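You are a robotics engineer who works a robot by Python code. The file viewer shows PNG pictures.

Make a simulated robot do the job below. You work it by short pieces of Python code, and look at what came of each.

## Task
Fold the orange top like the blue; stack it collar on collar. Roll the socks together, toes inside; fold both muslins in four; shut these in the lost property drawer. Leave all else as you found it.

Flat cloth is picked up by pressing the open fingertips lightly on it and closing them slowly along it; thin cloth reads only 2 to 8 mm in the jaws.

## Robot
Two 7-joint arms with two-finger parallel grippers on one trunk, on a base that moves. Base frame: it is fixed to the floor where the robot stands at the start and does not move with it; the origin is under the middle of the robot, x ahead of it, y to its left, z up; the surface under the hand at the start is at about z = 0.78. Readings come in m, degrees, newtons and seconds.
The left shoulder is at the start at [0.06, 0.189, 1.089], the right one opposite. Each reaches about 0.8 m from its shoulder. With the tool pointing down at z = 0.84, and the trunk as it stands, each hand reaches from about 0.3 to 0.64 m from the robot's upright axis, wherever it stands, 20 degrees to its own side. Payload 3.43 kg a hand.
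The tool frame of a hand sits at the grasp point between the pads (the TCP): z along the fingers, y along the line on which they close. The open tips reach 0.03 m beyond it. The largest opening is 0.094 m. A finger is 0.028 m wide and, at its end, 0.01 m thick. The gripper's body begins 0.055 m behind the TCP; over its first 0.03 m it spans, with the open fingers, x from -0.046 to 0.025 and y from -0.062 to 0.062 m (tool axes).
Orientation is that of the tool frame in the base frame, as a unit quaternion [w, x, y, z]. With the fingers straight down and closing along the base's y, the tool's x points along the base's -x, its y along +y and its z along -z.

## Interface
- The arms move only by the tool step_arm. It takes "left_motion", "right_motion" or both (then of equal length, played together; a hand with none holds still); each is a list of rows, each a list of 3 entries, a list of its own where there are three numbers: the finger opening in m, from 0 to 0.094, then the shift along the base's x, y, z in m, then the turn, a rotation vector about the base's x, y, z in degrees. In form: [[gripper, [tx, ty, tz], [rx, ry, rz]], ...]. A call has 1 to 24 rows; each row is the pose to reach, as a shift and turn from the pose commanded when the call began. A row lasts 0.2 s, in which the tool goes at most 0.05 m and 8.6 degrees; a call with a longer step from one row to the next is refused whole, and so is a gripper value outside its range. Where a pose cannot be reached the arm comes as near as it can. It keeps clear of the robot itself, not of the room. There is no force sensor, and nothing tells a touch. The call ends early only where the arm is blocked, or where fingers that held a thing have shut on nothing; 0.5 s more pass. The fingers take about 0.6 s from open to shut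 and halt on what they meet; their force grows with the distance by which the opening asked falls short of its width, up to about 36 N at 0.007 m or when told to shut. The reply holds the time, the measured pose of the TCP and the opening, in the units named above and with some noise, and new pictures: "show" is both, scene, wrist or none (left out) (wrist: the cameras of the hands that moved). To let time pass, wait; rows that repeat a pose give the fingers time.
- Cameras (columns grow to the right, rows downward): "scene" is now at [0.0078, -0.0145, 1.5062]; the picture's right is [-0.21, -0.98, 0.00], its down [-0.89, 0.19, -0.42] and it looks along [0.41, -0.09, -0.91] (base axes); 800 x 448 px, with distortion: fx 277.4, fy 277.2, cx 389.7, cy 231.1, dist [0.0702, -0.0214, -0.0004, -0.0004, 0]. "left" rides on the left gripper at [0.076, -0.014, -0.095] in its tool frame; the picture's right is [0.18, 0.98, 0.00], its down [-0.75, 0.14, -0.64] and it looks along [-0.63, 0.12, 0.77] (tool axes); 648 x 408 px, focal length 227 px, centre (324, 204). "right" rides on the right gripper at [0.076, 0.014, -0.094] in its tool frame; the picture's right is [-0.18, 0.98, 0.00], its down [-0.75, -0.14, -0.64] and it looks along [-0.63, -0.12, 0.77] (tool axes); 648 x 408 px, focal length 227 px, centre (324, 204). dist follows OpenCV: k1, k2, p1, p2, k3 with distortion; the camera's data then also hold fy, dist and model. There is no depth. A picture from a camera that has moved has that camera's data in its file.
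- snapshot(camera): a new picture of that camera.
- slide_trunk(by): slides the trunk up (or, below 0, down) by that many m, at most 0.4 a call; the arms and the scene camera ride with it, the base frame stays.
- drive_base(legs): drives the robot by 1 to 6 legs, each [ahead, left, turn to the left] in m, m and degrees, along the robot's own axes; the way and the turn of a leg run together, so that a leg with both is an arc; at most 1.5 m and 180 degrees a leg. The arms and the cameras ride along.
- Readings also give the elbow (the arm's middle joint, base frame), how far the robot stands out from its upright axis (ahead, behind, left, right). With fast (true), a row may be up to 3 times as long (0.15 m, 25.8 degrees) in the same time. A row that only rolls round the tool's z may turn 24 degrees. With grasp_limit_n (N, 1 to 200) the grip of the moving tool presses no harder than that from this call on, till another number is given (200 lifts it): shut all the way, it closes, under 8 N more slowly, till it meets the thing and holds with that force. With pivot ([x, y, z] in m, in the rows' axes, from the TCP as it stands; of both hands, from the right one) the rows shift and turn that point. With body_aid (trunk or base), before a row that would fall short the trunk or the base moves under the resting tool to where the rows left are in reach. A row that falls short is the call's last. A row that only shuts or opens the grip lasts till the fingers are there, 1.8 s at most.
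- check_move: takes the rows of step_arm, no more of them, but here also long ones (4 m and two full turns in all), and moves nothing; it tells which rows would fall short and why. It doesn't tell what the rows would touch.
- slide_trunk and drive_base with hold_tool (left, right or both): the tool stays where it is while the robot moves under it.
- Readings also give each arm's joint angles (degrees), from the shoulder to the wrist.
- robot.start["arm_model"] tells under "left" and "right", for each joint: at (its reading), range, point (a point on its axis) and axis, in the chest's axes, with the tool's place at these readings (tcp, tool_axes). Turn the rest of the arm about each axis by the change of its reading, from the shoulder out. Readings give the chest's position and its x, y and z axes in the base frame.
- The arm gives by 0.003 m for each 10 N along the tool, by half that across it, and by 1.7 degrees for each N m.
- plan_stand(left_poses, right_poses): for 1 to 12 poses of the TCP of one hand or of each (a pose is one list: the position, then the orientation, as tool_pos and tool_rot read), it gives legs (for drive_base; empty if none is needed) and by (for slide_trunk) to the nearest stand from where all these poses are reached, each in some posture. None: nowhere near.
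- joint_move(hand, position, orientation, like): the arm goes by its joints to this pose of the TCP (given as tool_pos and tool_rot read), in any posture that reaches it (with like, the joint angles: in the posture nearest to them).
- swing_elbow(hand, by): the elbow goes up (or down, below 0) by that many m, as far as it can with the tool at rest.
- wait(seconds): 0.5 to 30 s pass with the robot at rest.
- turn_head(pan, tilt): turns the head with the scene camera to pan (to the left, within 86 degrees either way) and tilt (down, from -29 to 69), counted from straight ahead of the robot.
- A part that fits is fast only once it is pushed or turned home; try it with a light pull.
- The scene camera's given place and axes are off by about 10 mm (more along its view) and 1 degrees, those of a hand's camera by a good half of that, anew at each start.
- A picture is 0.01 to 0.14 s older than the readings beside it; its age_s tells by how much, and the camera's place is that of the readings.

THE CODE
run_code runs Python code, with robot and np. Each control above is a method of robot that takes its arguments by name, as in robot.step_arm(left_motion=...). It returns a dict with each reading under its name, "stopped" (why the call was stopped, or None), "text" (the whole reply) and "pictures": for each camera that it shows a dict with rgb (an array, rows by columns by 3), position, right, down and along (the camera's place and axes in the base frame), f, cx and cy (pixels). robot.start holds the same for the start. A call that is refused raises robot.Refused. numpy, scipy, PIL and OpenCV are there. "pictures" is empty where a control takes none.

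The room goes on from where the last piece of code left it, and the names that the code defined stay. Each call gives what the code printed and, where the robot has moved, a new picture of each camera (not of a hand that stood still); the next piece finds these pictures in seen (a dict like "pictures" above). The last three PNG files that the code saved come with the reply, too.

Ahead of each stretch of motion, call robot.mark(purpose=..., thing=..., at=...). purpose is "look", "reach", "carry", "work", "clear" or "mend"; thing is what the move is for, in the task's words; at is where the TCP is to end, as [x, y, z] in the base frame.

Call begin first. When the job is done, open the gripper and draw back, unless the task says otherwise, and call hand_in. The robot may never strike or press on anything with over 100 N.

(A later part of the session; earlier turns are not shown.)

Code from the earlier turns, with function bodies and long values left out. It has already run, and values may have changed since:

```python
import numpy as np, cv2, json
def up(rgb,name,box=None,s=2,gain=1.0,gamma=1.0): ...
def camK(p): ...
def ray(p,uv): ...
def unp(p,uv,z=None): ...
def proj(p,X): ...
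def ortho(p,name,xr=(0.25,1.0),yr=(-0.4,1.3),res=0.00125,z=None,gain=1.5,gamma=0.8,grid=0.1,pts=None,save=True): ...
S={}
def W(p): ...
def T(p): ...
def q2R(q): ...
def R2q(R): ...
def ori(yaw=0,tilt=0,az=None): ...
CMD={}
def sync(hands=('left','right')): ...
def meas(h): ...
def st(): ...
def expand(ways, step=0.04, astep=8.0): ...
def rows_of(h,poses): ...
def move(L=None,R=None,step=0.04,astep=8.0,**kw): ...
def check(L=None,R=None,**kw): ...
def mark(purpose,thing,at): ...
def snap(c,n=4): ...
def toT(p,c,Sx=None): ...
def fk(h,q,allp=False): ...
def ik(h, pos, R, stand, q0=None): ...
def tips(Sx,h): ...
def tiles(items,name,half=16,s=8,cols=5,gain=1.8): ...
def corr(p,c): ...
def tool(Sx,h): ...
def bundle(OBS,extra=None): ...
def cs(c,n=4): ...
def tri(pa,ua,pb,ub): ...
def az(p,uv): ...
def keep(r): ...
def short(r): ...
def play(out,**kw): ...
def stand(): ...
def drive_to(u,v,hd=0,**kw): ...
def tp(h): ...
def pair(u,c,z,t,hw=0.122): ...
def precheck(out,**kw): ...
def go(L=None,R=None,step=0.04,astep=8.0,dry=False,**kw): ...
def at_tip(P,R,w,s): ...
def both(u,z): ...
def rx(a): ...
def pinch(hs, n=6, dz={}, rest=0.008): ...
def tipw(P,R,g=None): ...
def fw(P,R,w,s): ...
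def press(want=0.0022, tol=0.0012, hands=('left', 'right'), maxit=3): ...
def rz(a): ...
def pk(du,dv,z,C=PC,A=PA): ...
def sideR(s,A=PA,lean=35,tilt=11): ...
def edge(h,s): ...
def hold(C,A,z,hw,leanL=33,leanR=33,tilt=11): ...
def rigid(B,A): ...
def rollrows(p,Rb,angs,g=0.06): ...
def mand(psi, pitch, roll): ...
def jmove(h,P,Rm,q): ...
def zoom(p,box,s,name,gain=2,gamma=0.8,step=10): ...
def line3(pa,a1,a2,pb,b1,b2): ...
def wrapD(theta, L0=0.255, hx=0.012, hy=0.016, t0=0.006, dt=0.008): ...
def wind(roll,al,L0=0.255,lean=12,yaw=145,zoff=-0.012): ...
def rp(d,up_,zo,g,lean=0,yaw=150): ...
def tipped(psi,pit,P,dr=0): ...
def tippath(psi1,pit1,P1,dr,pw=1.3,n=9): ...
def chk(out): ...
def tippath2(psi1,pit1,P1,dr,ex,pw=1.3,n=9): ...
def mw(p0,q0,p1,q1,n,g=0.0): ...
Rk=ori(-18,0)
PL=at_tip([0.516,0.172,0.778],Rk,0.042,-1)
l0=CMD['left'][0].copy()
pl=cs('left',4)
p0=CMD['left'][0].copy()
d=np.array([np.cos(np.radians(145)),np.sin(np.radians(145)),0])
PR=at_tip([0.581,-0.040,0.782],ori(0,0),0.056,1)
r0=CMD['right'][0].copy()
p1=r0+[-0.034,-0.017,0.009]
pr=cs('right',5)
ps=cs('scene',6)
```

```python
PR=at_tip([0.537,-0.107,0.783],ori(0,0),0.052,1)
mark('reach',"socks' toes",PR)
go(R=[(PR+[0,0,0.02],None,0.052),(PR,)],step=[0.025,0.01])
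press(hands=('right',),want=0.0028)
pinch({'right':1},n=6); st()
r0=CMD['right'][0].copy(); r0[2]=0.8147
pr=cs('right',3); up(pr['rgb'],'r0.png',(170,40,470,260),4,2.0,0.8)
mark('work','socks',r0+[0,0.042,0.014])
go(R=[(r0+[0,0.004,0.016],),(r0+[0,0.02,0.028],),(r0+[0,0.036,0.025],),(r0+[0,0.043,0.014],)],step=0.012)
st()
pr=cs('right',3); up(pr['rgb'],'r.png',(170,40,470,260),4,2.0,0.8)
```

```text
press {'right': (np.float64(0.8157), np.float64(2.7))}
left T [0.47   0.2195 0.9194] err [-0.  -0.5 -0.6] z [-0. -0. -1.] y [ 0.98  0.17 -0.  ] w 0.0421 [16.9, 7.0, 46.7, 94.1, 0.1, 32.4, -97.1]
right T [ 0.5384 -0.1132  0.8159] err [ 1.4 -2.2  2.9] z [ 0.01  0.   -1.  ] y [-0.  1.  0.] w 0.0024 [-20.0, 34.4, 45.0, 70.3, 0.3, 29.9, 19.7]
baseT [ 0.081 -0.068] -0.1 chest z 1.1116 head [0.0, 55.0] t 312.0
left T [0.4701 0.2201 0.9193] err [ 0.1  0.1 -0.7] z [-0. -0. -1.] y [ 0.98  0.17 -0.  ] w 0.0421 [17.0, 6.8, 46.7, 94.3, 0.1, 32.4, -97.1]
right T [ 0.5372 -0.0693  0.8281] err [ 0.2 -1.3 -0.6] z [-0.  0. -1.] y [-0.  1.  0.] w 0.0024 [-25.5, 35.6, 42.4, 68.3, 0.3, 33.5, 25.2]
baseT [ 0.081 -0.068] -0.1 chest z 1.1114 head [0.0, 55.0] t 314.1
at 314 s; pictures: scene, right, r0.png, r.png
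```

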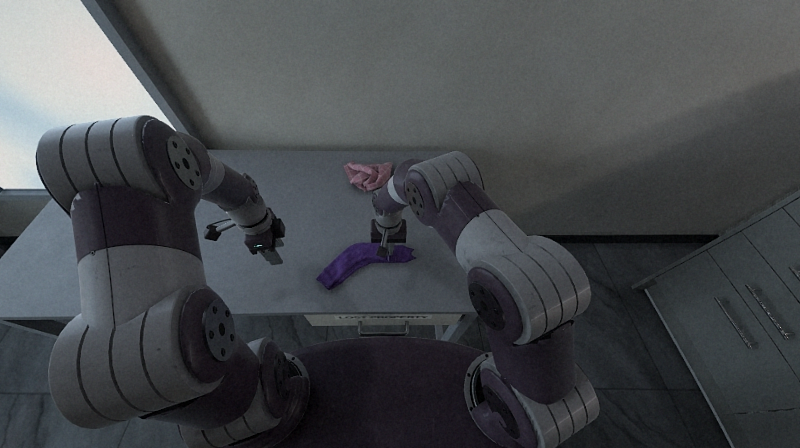

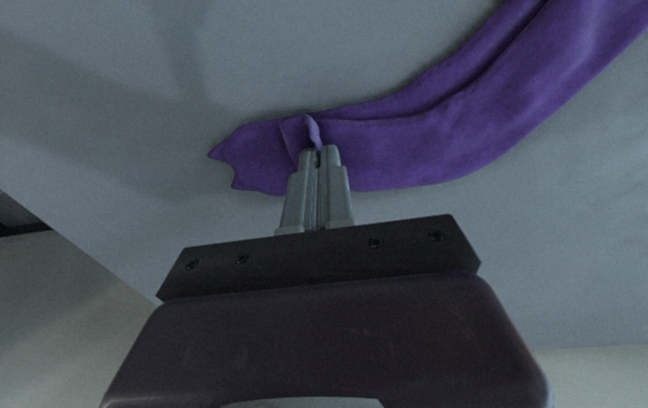

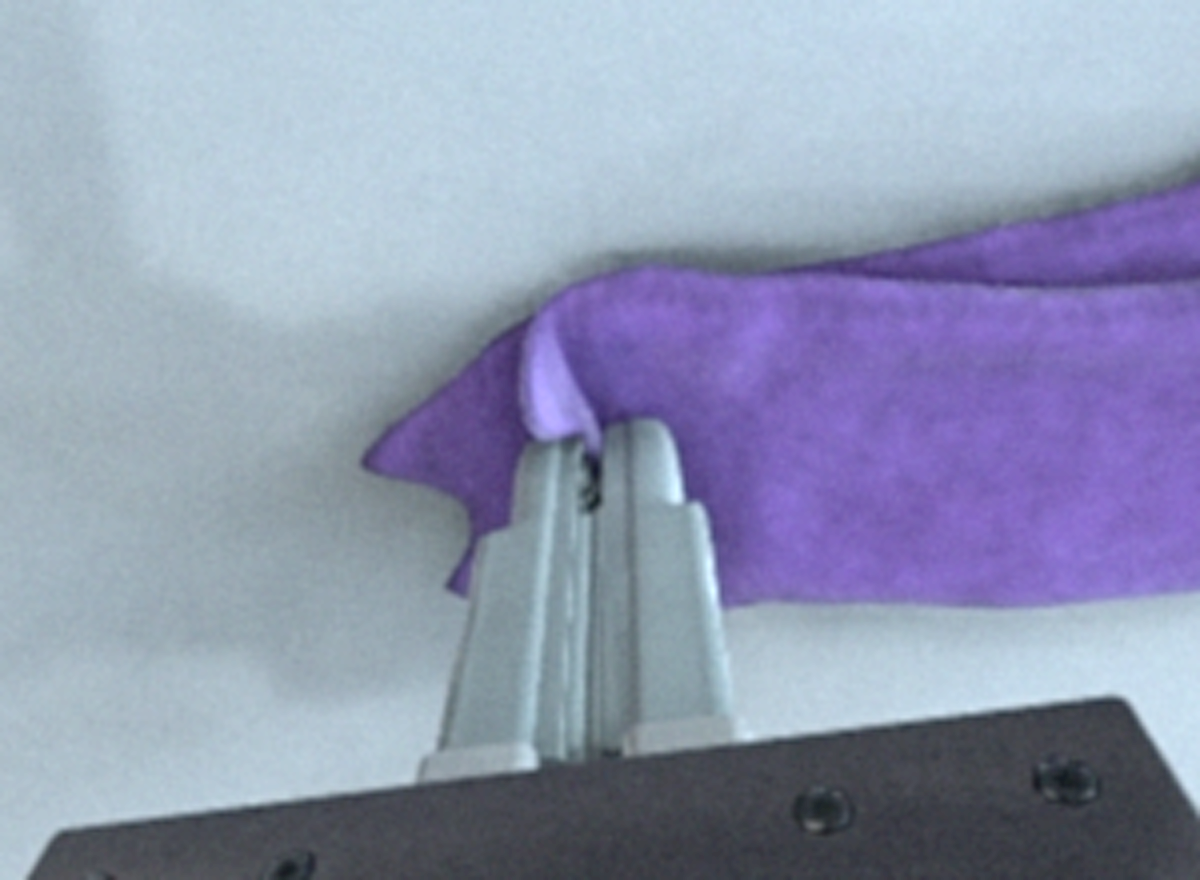

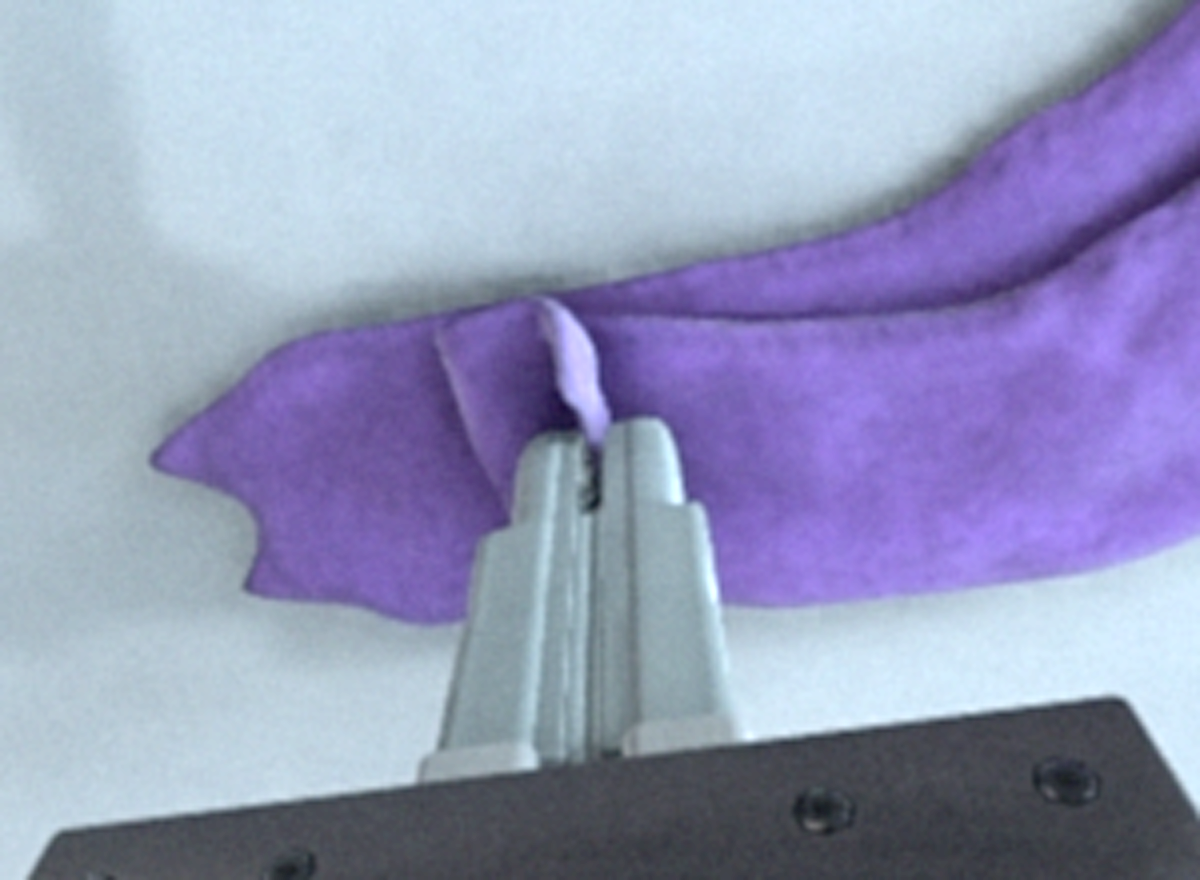

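```python
p1=CMD['right'][0].copy()
Rt=ori(0,4,90)
PR=at_tip([0.537,-0.116,0.784],Rt,0.044,1)
go(R=[(p1+[0,0.009,-0.003],None,0.022),(p1+[0,0.034,-0.004],None,0.022),(p1+[0,0.03,0.02],None,0.03),(PR+[0,0,0.035],Rt,0.044)],step=[0.005,0.012,0.02,0.035])
st()
pr=cs('right',4); up(pr['rgb'],'r.png',(220,20,520,240),4,2.0,0.8)
ortho(pr,'o.png',xr=(0.48,0.6),yr=(-0.17,0.03),res=0.0002,z=0.783,grid=0.02)
```

```text
left T [0.4701 0.2199 0.9193] err [ 0.1 -0.1 -0.7] z [-0. -0. -1.] y [ 0.98  0.17 -0.  ] w 0.0421 [17.0, 6.8, 46.7, 94.2, 0.1, 32.4, -97.1]
right T [ 0.5376 -0.1414  0.8473] err [ 0.6 -1.4 -0.1] z [-0.    0.07 -1.  ] y [-0.    1.    0.07] w 0.0437 [-14.5, 27.4, 45.6, 75.8, 7.6, 30.4, 7.8]
baseT [ 0.081 -0.068] -0.1 chest z 1.1114 head [0.0, 55.0] t 316.6
at 317 s; pictures: scene, right, r.png, o.png
```

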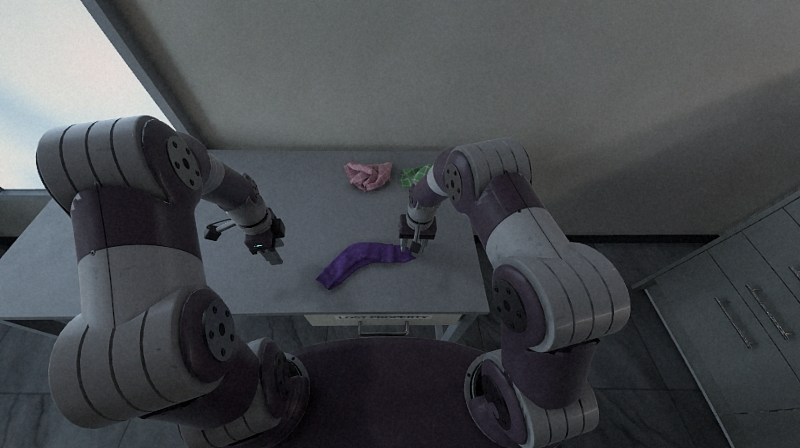

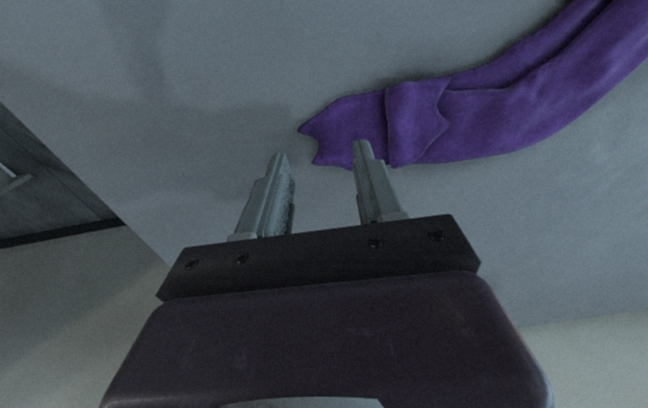

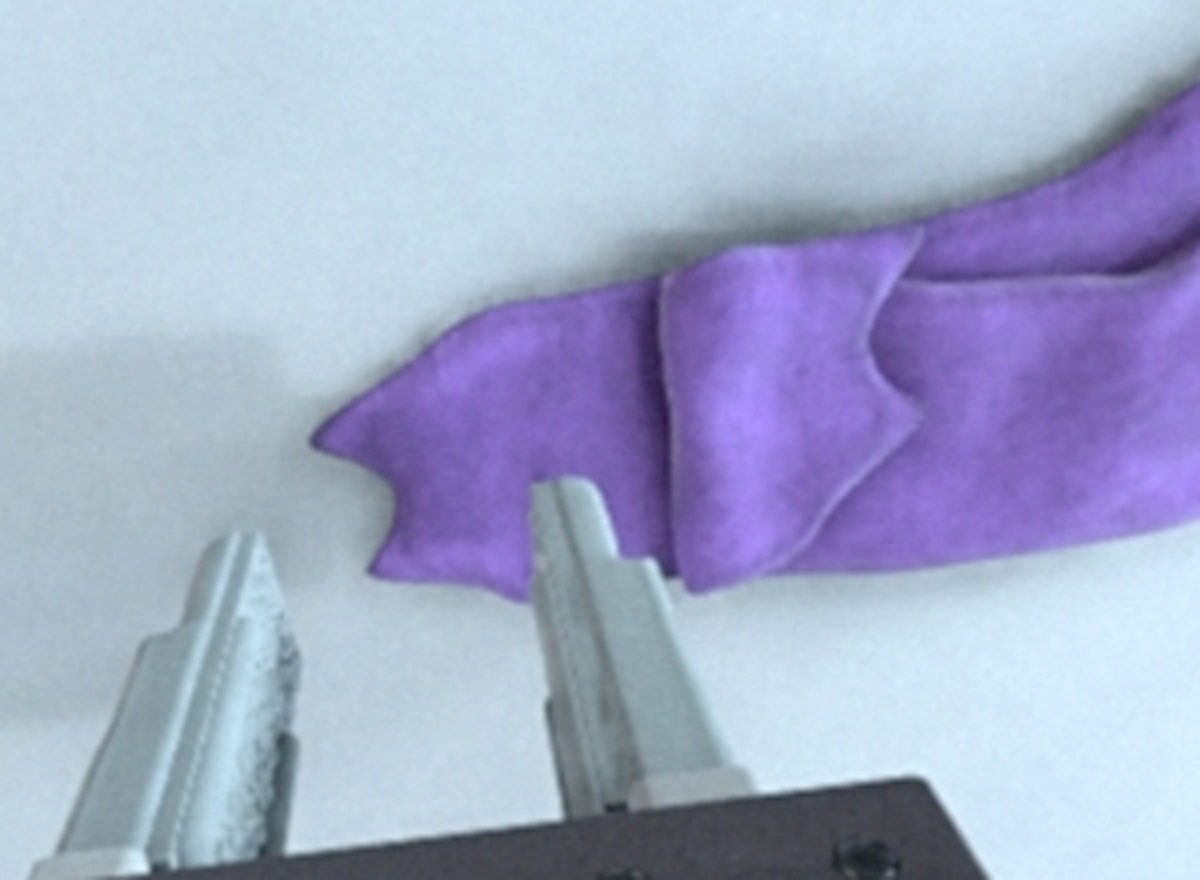

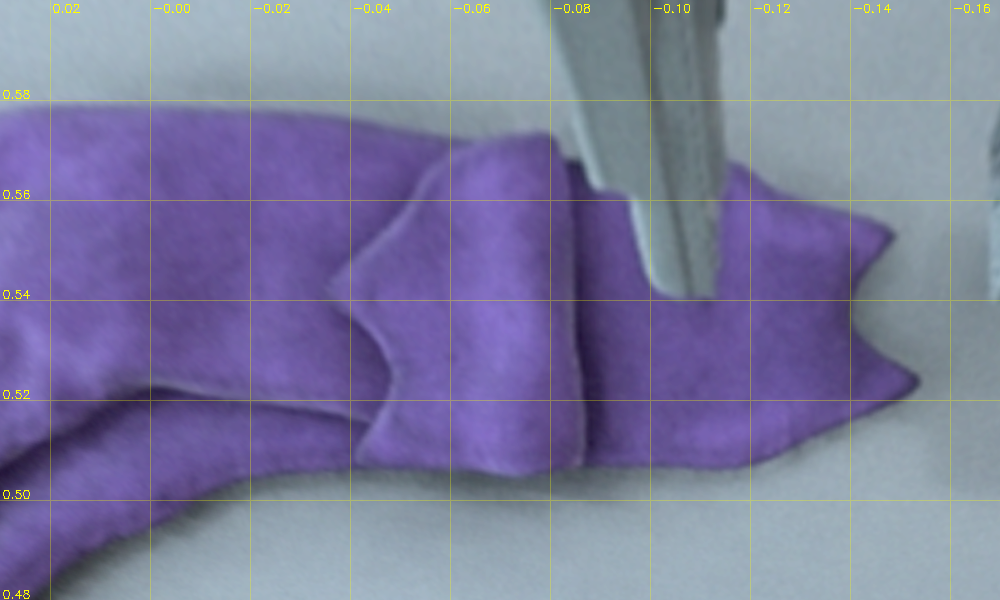

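```python
PR=at_tip([0.538,-0.117,0.784],Rt,0.044,1)
go(R=[(PR+[0,0,0.008],),(PR,)],step=[0.02,0.01])
press(hands=('right',),want=0.0028)
pinch({'right':1},n=5); st()
assert S['right_width' if 'right_width' in S else [k for k in S if k.startswith('right') and ('open' in k or 'width' in k)][0]]>0.0015
r0=CMD['right'][0].copy(); r0[2]=0.8147
go(R=[(r0+[0,0.005,0.018],),(r0+[0,0.022,0.03],ori(0,0)),(r0+[0,0.038,0.029],),(r0+[0,0.046,0.024],)],step=0.012)
pr=cs('right',3); up(pr['rgb'],'r0.png',(170,40,470,260),4,2.0,0.8)
p1=CMD['right'][0].copy()
go(R=[(p1+[0,0.009,-0.003],None,0.022),(p1+[0,0.036,-0.007],None,0.022),(p1+[0,0.03,0.02],None,0.03),([0.538,-0.1,0.862],ori(0,10,90),0.05)],step=[0.005,0.012,0.02,0.035])
st()
pr=cs('right',4); up(pr['rgb'],'r.png',(220,20,520,240),4,2.0,0.8)
ortho(pr,'o.png',xr=(0.48,0.6),yr=(-0.14,0.06),res=0.0002,z=0.79,grid=0.02)
```

```text
press {'right': (np.float64(0.8143), np.float64(1.9))}
left T [0.4699 0.2196 0.9194] err [-0.1 -0.4 -0.6] z [-0. -0. -1.] y [ 0.98  0.17 -0.  ] w 0.0421 [17.0, 6.9, 46.7, 94.2, 0.1, 32.4, -97.1]
right T [ 0.5392 -0.1248  0.814 ] err [ 1.2 -1.8  1.6] z [ 0.    0.07 -1.  ] y [0.   1.   0.07] w 0.0041 [-16.7, 33.7, 45.6, 71.9, 8.0, 27.7, 9.9]
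baseT [ 0.081 -0.068] -0.1 chest z 1.1115 head [0.0, 55.0] t 318.9
left T [0.4702 0.2195 0.9196] err [ 0.2 -0.5 -0.4] z [-0. -0. -1.] y [ 0.98  0.17 -0.  ] w 0.0421 [17.0, 6.8, 46.7, 94.2, 0.2, 32.4, -97.2]
right T [ 0.5386 -0.1017  0.8612] err [ 0.6 -1.7 -0.8] z [-0.    0.18 -0.98] y [-0.    0.98  0.18] w 0.0497 [-16.9, 26.8, 44.7, 75.0, 18.5, 31.7, 1.2]
baseT [ 0.081 -0.068] -0.1 chest z 1.1113 head [0.0, 55.0] t 323.0
at 323 s; pictures: scene, right, r0.png, r.png, o.png
```

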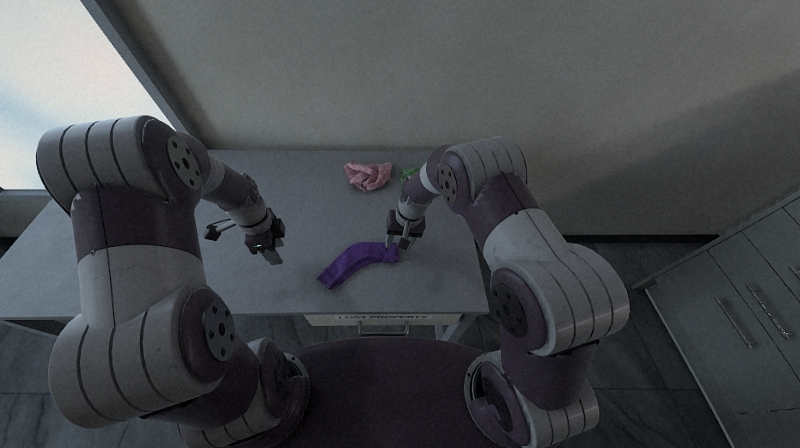

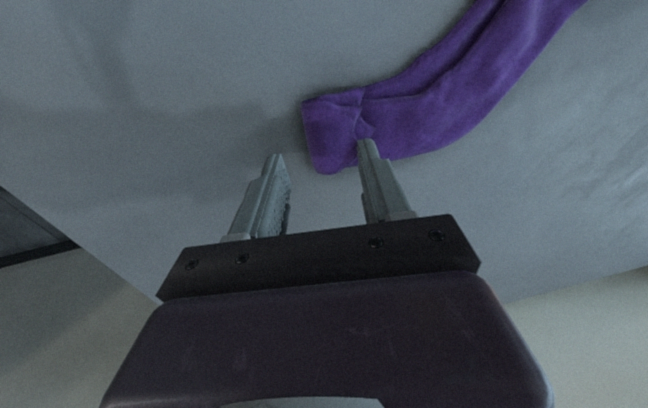

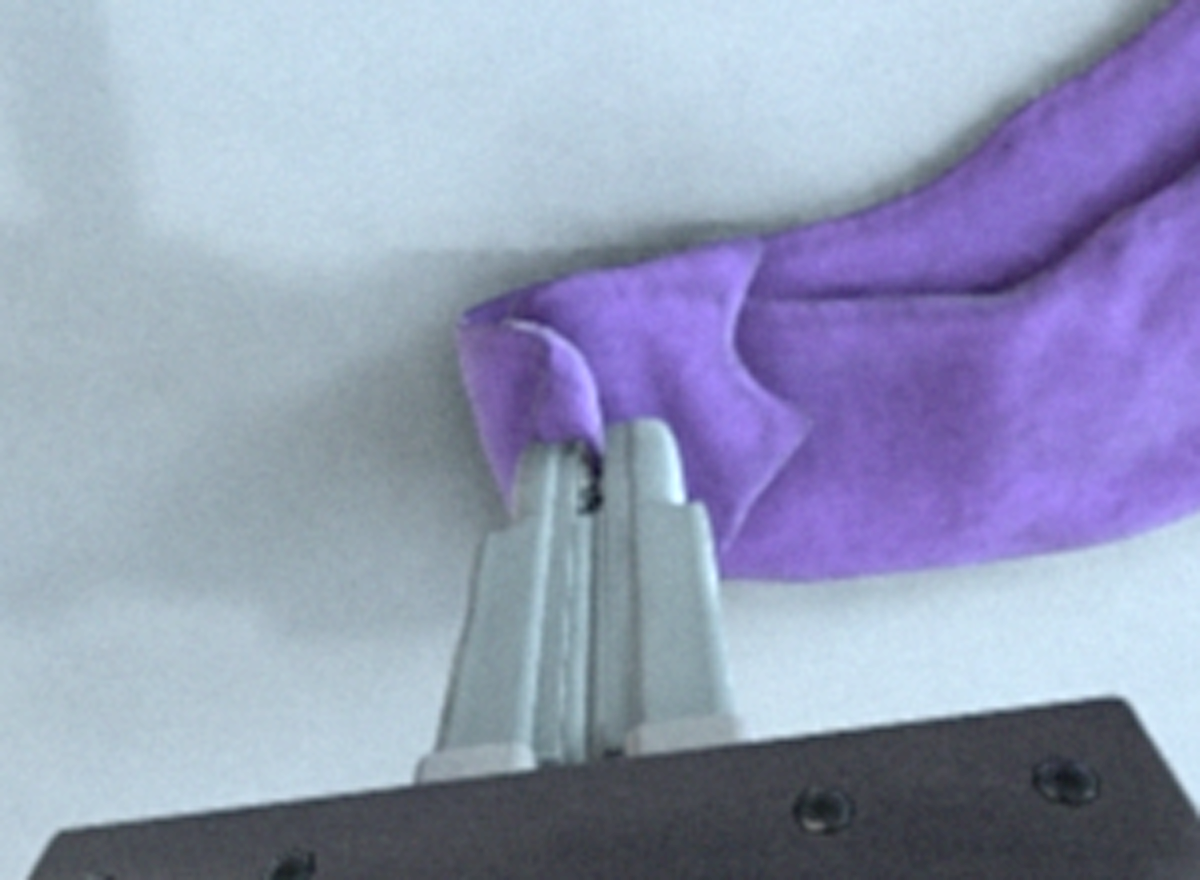

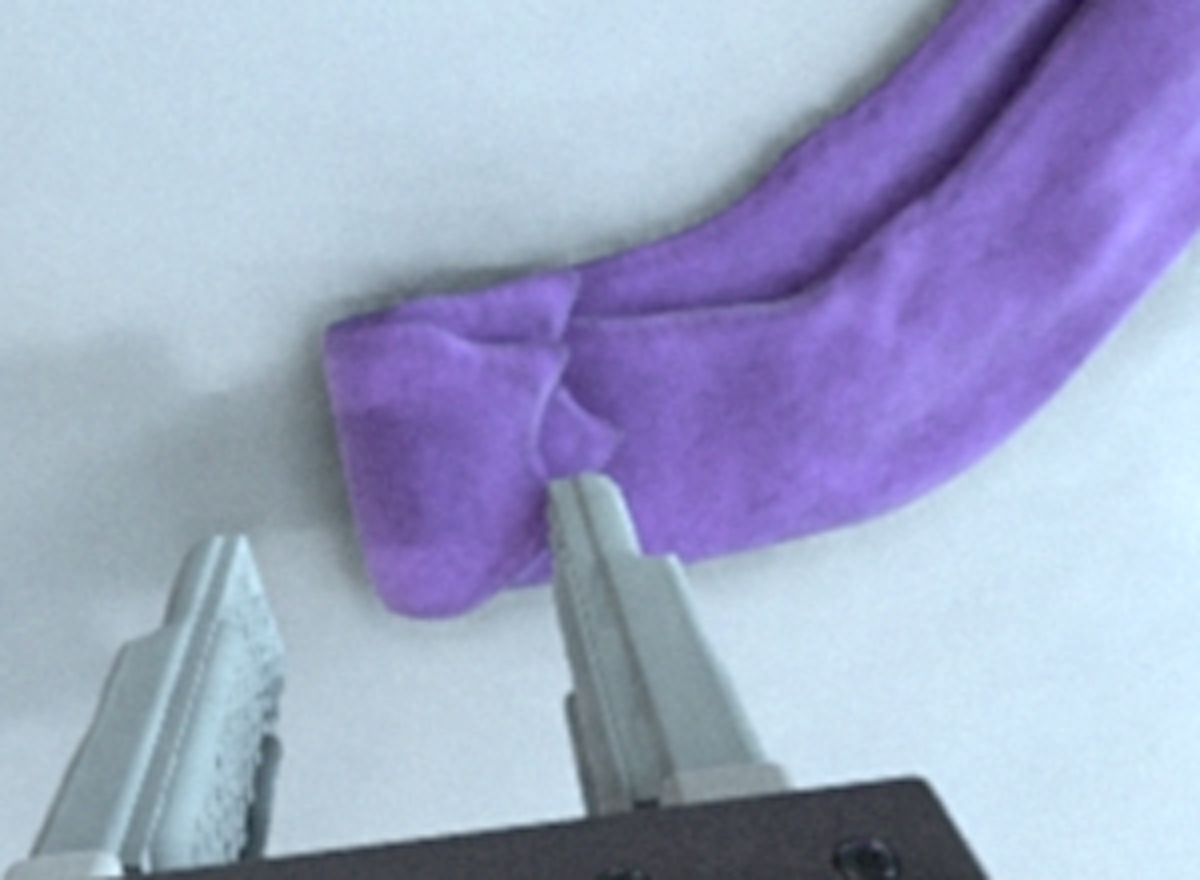

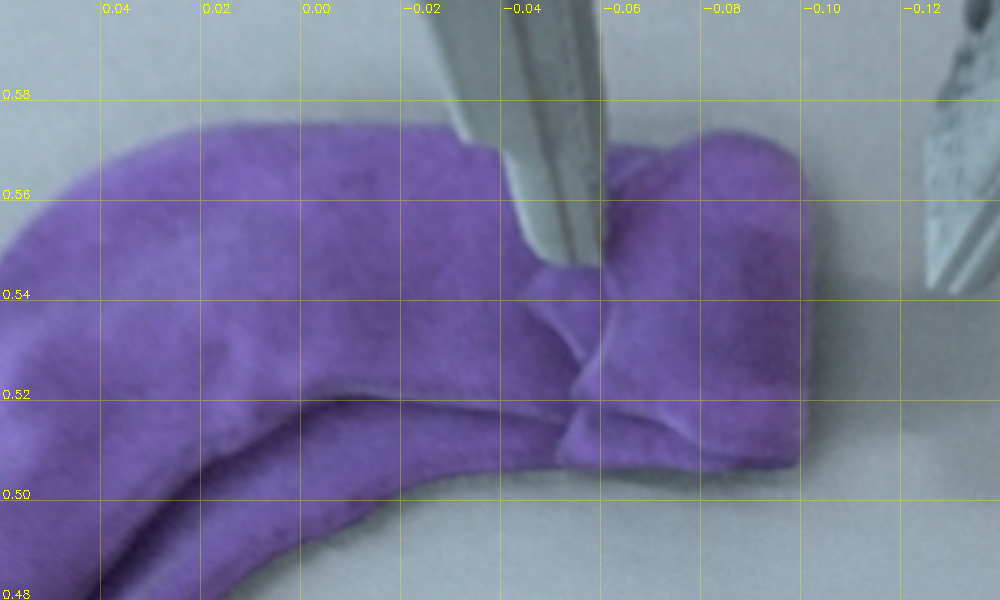

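```python
ZR=0.782
def scoop(h,Pin,d,w0,w1,hin,yaw,s,zt,n=7,press_=0.0012):
    # inner finger tip stays at Pin (height hin); outer tip slides along the table in direction d (unit, horizontal)
    az=np.degrees(np.arctan2(d[1],d[0])); out=[]
    for w in np.linspace(w0,w1,n):
        th=np.degrees(np.arcsin(np.clip((hin+press_)/(w+0.008),0,0.7)))
        R_=ori(yaw,th,az); out.append([at_tip([Pin[0],Pin[1],zt+hin],R_,w,s),R_,w]); 
    return out,th
sc,th=scoop('right',(0.538,-0.074),(0,1),0.044,0.016,0.011,0,1,ZR); print(th)
mark('reach','socks',sc[0][0])
go(R=[(sc[0][0]+[0,0,0.015],sc[0][1],sc[0][2]),tuple(sc[0])],step=[0.02,0.008])
st()
last=[sc[-1][0]+sc[-1][1].apply([0,0.002,0]),sc[-1][1],0.0]
play({'right':sc[1:]+[last,last]}); st()
pr=cs('right',3); up(pr['rgb'],'r.png',(170,40,470,260),4,2.0,0.8)
```

```text
30.55287754835703
left T [0.4693 0.2201 0.9195] err [-0.7  0.1 -0.5] z [-0. -0. -1.] y [ 0.98  0.17 -0.  ] w 0.0421 [17.0, 7.6, 45.1, 95.4, 0.1, 32.1, -97.1]
right T [ 0.538  -0.1038  0.819 ] err [ 0.  -1.3  2. ] z [ 0.    0.23 -0.97] y [-0.    0.97  0.23] w 0.0435 [-15.0, 30.8, 50.6, 68.7, 27.3, 29.1, -9.1]
baseT [ 0.081 -0.068] -0.1 chest z 1.1105 head [0.0, 55.0] t 324.1
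left T [0.4703 0.2198 0.9192] err [ 0.3 -0.2 -0.8] z [-0. -0. -1.] y [ 0.98  0.17 -0.  ] w 0.0421 [17.0, 7.6, 45.1, 95.4, 0.1, 32.1, -97.1]
right T [ 0.539  -0.0963  0.8153] err [ 1.  -1.8 -0.5] z [-0.    0.51 -0.86] y [0.   0.86 0.51] w 0.0067 [-8.1, 29.5, 61.2, 60.2, 54.9, 38.2, -38.7]
baseT [ 0.081 -0.068] -0.1 chest z 1.1102 head [0.0, 55.0] t 325.8
at 326 s; pictures: scene, right, r.png
```

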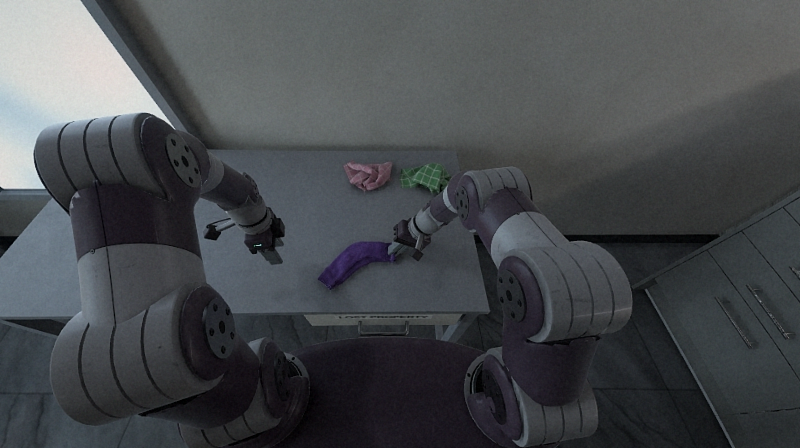

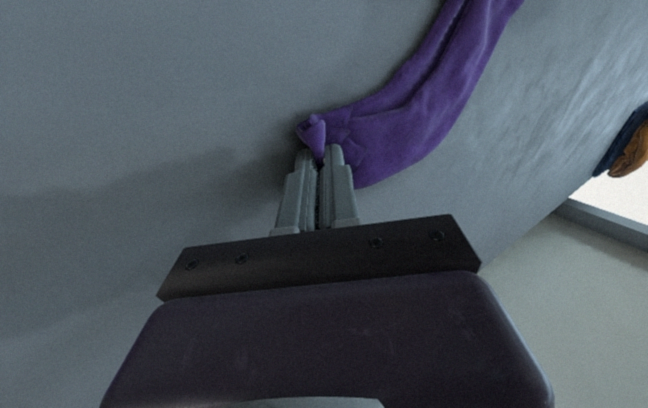

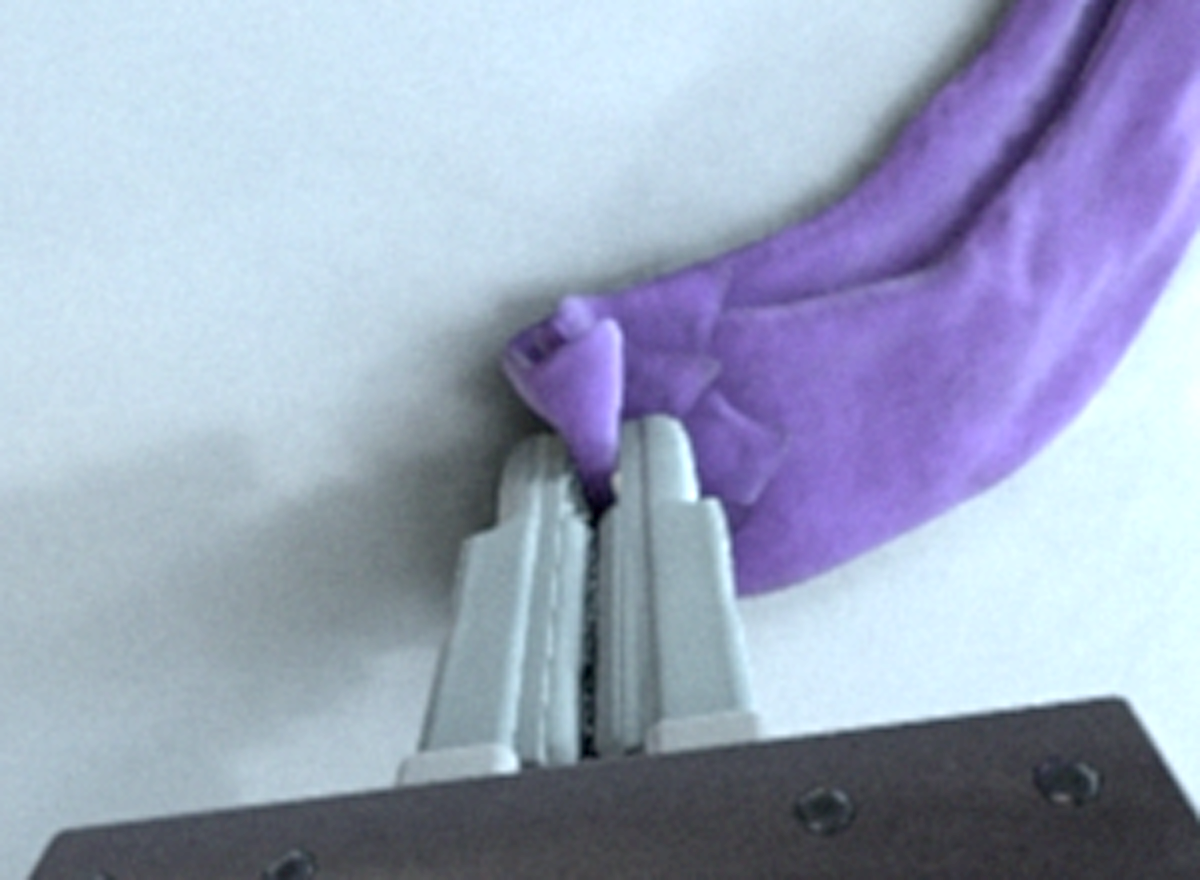

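```python
def lean(a,yaw=0,az=90): return ori(yaw,a,az) if a>=0 else ori(yaw,-a,az+180)
u0=0.539
way=[tipw([u0,v,ZR+z],lean(a),0.0) for v,z,a in[(-0.074,0.022,25),(-0.056,0.036,2),(-0.036,0.038,-22),(-0.02,0.029,-38)]]
mark('work','socks',way[-1][0])
go(R=way,step=0.012,astep=7); st()
pr=cs('right',3); up(pr['rgb'],'r.png',(150,20,450,240),4,2.0,0.8)
ps=cs('scene',6); zoom(ps,(310,220,420,300),10,'s.png')
```

```text
CHECK(13 rows): right hand would fall short: row 11, 12, 13 (row 11: joint 6 at its end (1 is at the shoulder); short by 0.009 m and 6.0 degrees; another posture of the arm reaches the last pose; with body_aid the robot looks for a place from which the rows are in reach)
Traceback (most recent call last):
  File "code116", line 5, in <module>
    go(R=way,step=0.012,astep=7); st()
    ~~^^^^^^^^^^^^^^^^^^^^^^^^^^
  File "code23", line 16, in go
    if not ok: raise RuntimeError('not run')
               ^^^^^^^^^^^^^^^^^^^^^^^^^^^^^
RuntimeError: not run
at 326 s; pictures: scene
```

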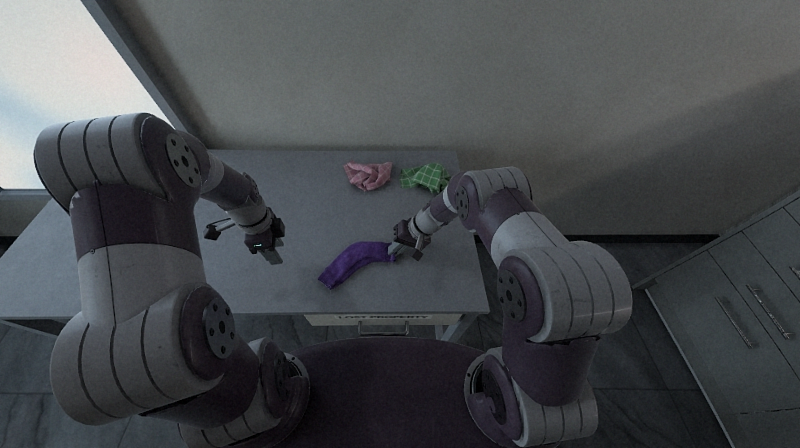

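```python
for la in (-22,-18,-14,-10):
    way=[tipw([u0,v,ZR+z],lean(a),0.0) for v,z,a in[(-0.074,0.022,25),(-0.056,0.036,6),(-0.036,0.037,la*0.6),(-0.021,0.028,la)]]
    if chk(expand({'right':way},0.012,7))[0]: break
print(la)
go(R=way,step=0.012,astep=7); st()
pr=cs('right',3); up(pr['rgb'],'r.png',(150,20,450,240),4,2.0,0.8)
ps=cs('scene',6); zoom(ps,(310,220,420,300),10,'s.png')
```

```text
-18
left T [0.4702 0.2202 0.9189] err [ 0.2  0.2 -1.1] z [-0.01 -0.   -1.  ] y [ 0.98  0.17 -0.01] w 0.0421 [16.9, 5.9, 49.3, 92.4, 0.1, 32.4, -97.0]
right T [ 0.5398 -0.0133  0.8376] err [ 0.8 -1.6 -0.9] z [-0.01 -0.31 -0.95] y [ 0.    0.95 -0.31] w 0.0065 [-37.7, 54.4, 22.7, 60.5, -17.0, 55.0, 49.2]
baseT [ 0.081 -0.068] -0.1 chest z 1.1155 head [0.0, 55.0] t 328.2
at 328 s; pictures: scene, right, r.png, s.png
```

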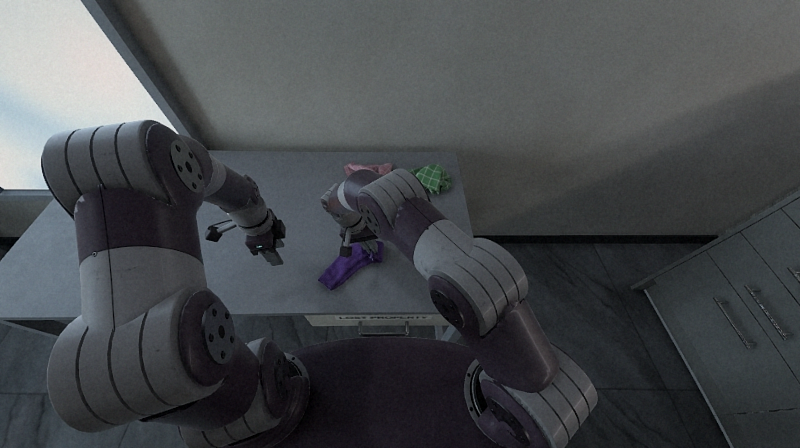

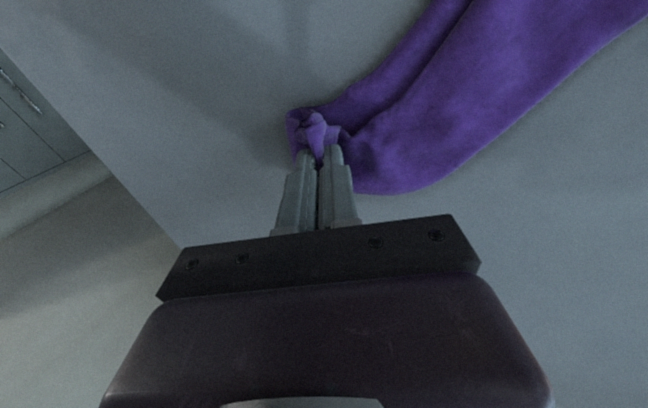

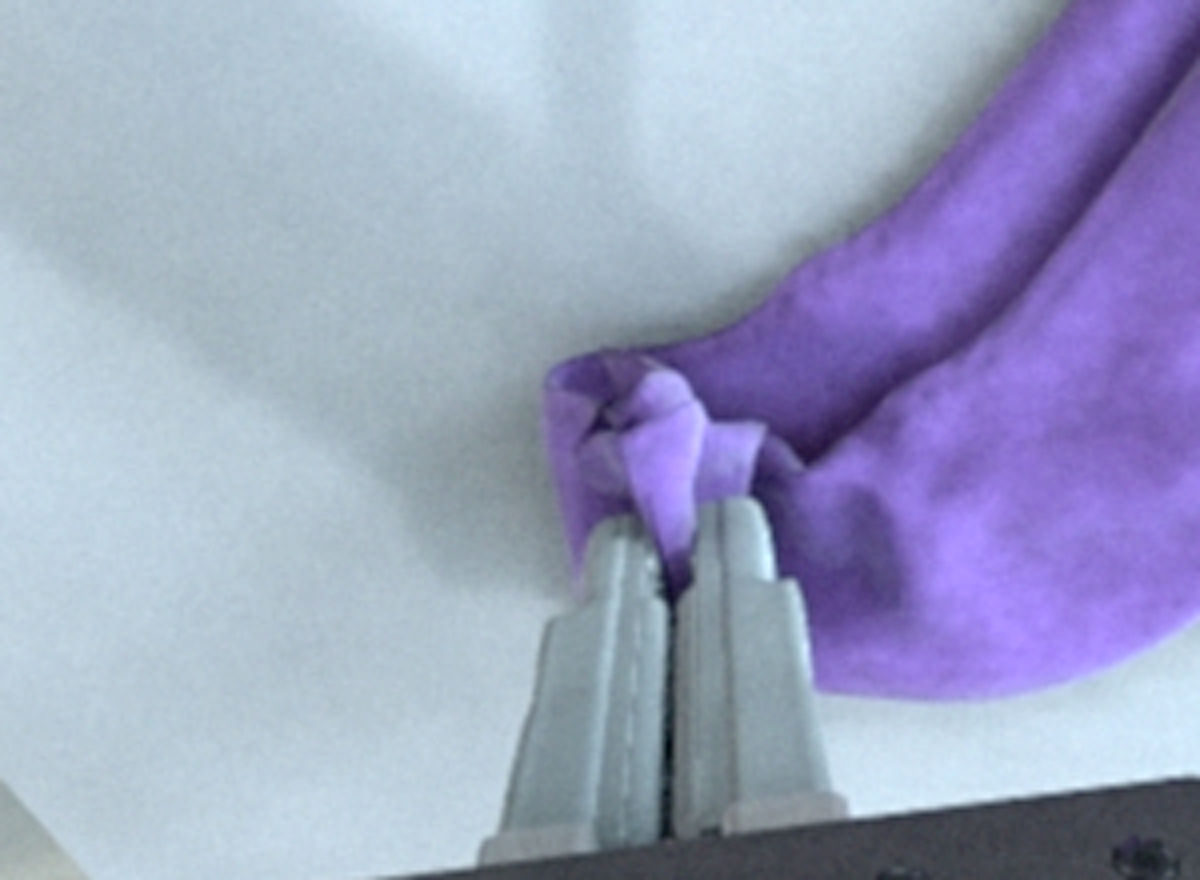

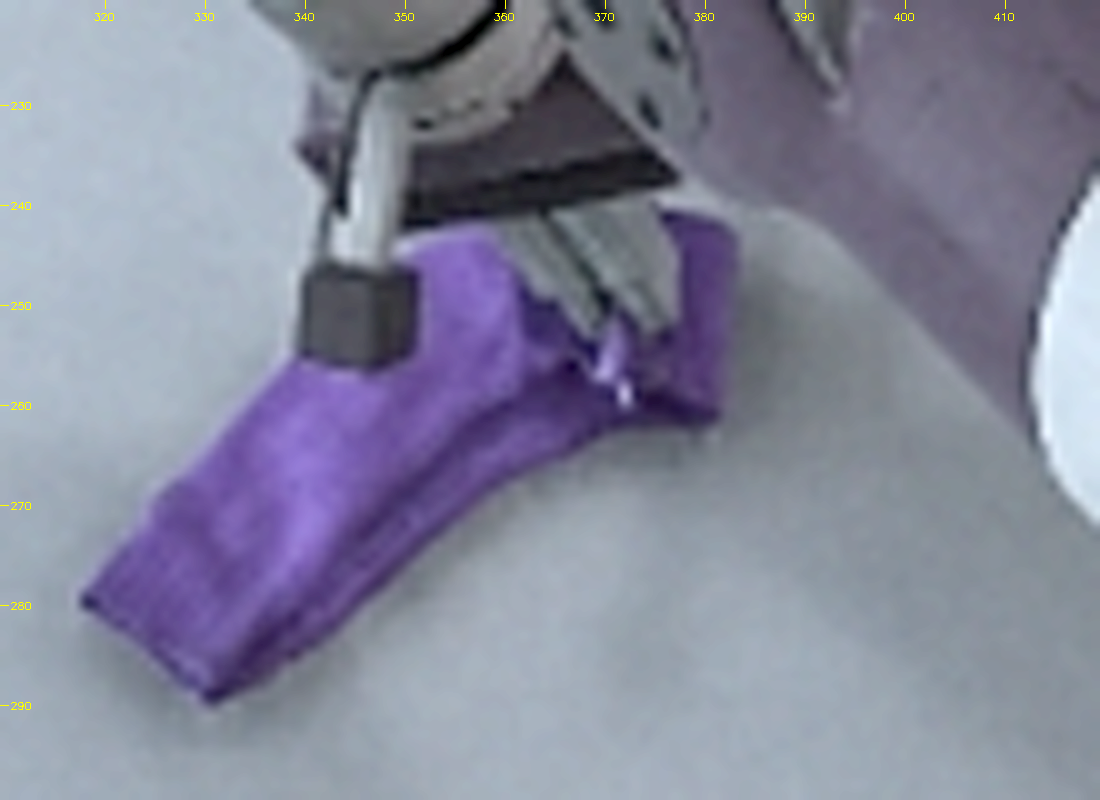

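```python
go(R=[tipw([u0,-0.028,ZR+0.052],lean(-12),0.0)],step=0.01); st()
pr=cs('right',4); up(pr['rgb'],'r.png',(220,60,420,210),6,2.0,0.8)
ps=cs('scene',8); zoom(ps,(340,230,400,280),18,'s.png')
```

```text
left T [0.4701 0.22   0.9191] err [ 0.1 -0.  -0.9] z [-0.01 -0.   -1.  ] y [ 0.98  0.17 -0.01] w 0.0421 [17.0, 6.0, 49.3, 92.4, 0.1, 32.5, -97.1]
right T [ 0.5394 -0.0231  0.8633] err [ 0.4 -1.3 -0. ] z [ 0.   -0.21 -0.98] y [-0.    0.98 -0.21] w 0.0065 [-34.9, 45.9, 25.3, 67.3, -12.8, 49.0, 44.0]
baseT [ 0.081 -0.068] -0.1 chest z 1.1154 head [0.0, 55.0] t 329.5
at 330 s; pictures: scene, right, r.png, s.png
```

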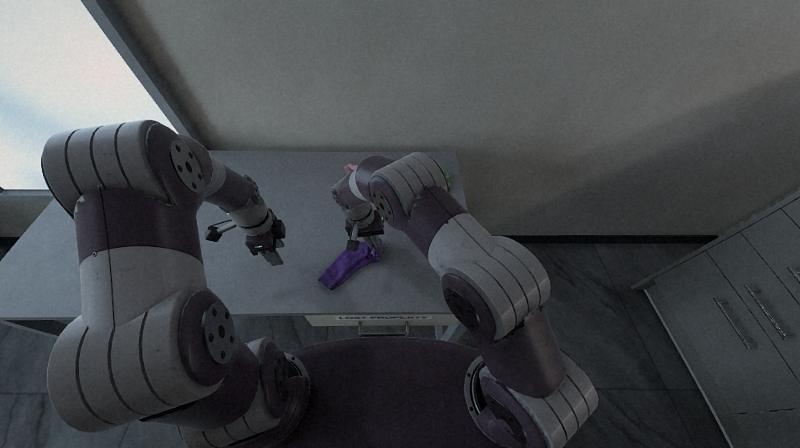

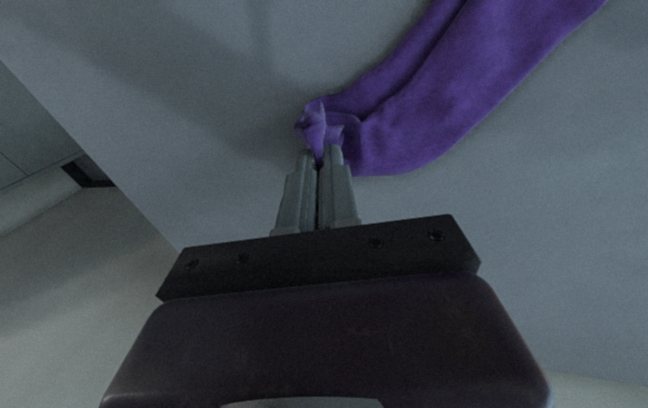

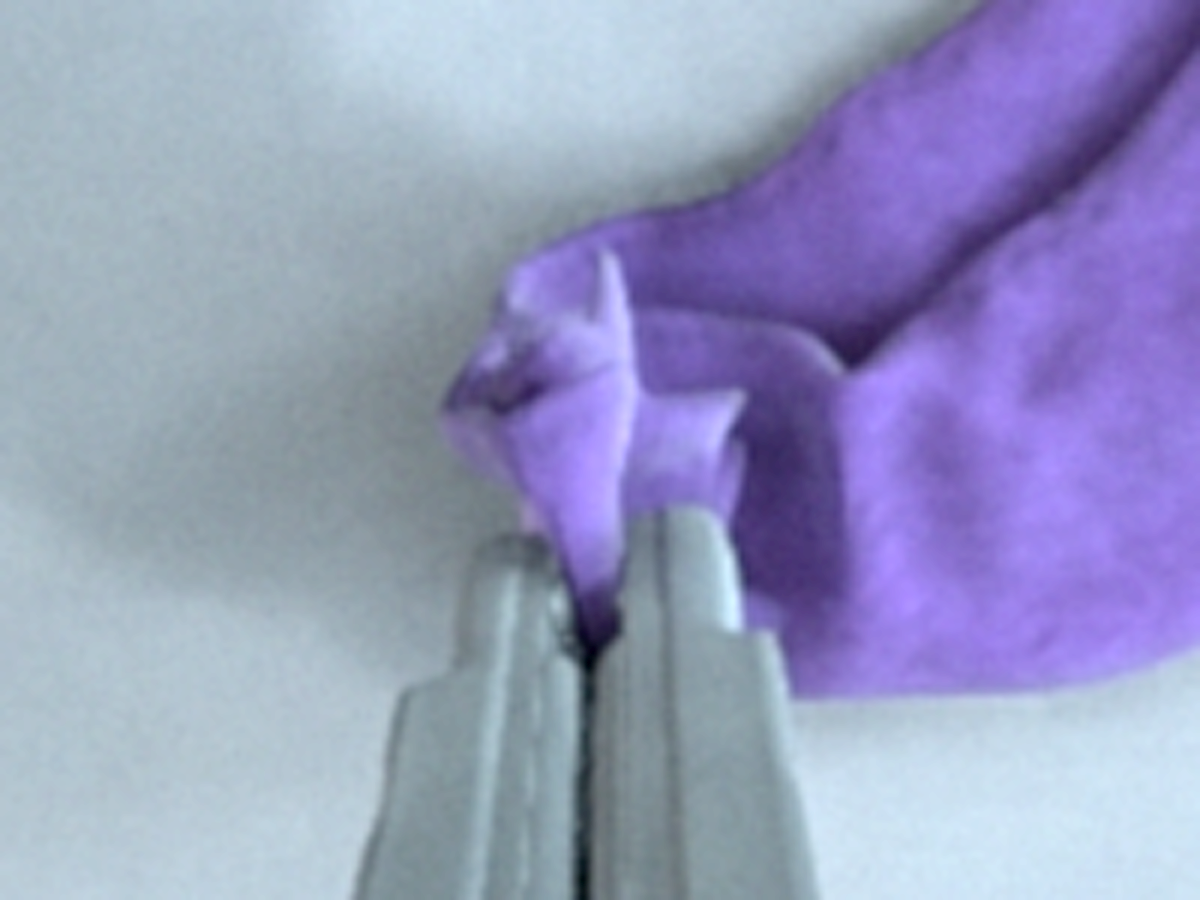

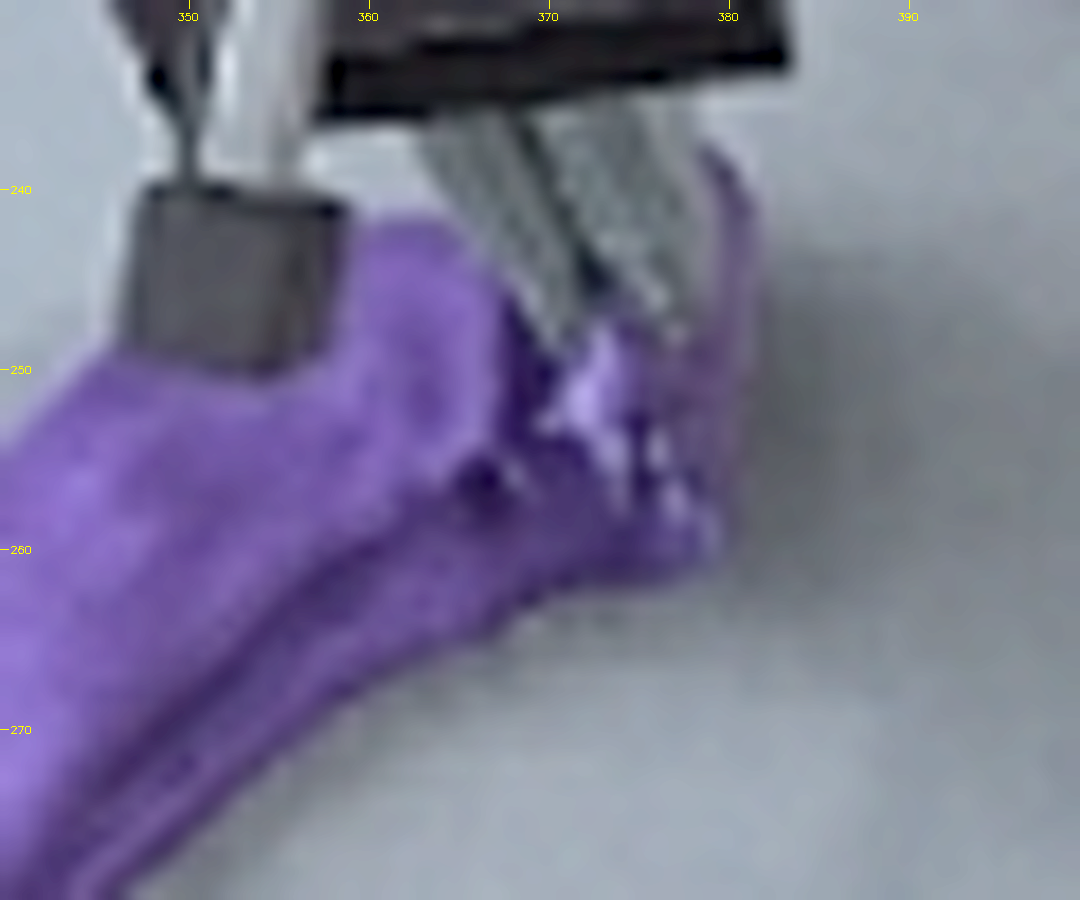

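```python
def lean2(a,yaw): return lean(a,yaw,90+yaw)
d=rz(105).apply([1,0,0])
P1=np.array([0.536,-0.002,ZR+0.026])
way=[tipw([0.538,-0.016,ZR+0.036],lean2(-14,6),0.0),tipw([0.537,-0.008,ZR+0.028],lean2(-14,11),0.0),tipw(P1,lean2(-14,15),0.0),
     tipw(P1+d*0.010+[0,0,0.0],lean2(-10,15),0.024),tipw(P1+d*0.034+[0,0,-0.001],lean2(-5,15),0.024),tipw(P1+d*0.034+[0,0,0.025],lean2(0,15),0.03),
     tipw([0.54,-0.04,ZR+0.06],lean2(12,20),0.06)]
go(R=way,step=[0.012,0.01,0.01,0.005,0.01,0.02,0.03],astep=7); st()
pr=cs('right',4); up(pr['rgb'],'r.png',(220,20,520,240),4,2.0,0.8)
ortho(pr,'o.png',xr=(0.44,0.6),yr=(-0.08,0.14),res=0.0002,z=0.795,grid=0.02)
ps=cs('scene',8); zoom(ps,(310,230,400,300),12,'s.png')
```

```text
left T [0.4701 0.2198 0.9192] err [ 0.1 -0.2 -0.8] z [-0. -0. -1.] y [ 0.98  0.17 -0.  ] w 0.0421 [17.0, 6.0, 49.3, 92.5, 0.1, 32.4, -97.1]
right T [ 0.543  -0.0474  0.8709] err [ 0.9 -1.5 -0.4] z [-0.07  0.2  -0.98] y [-0.33  0.92  0.21] w 0.0605 [-22.3, 37.3, 30.9, 75.1, 20.1, 37.8, -13.8]
baseT [ 0.081 -0.068] -0.1 chest z 1.1153 head [0.0, 55.0] t 333.3
at 333 s; pictures: scene, right, r.png, o.png, s.png
```

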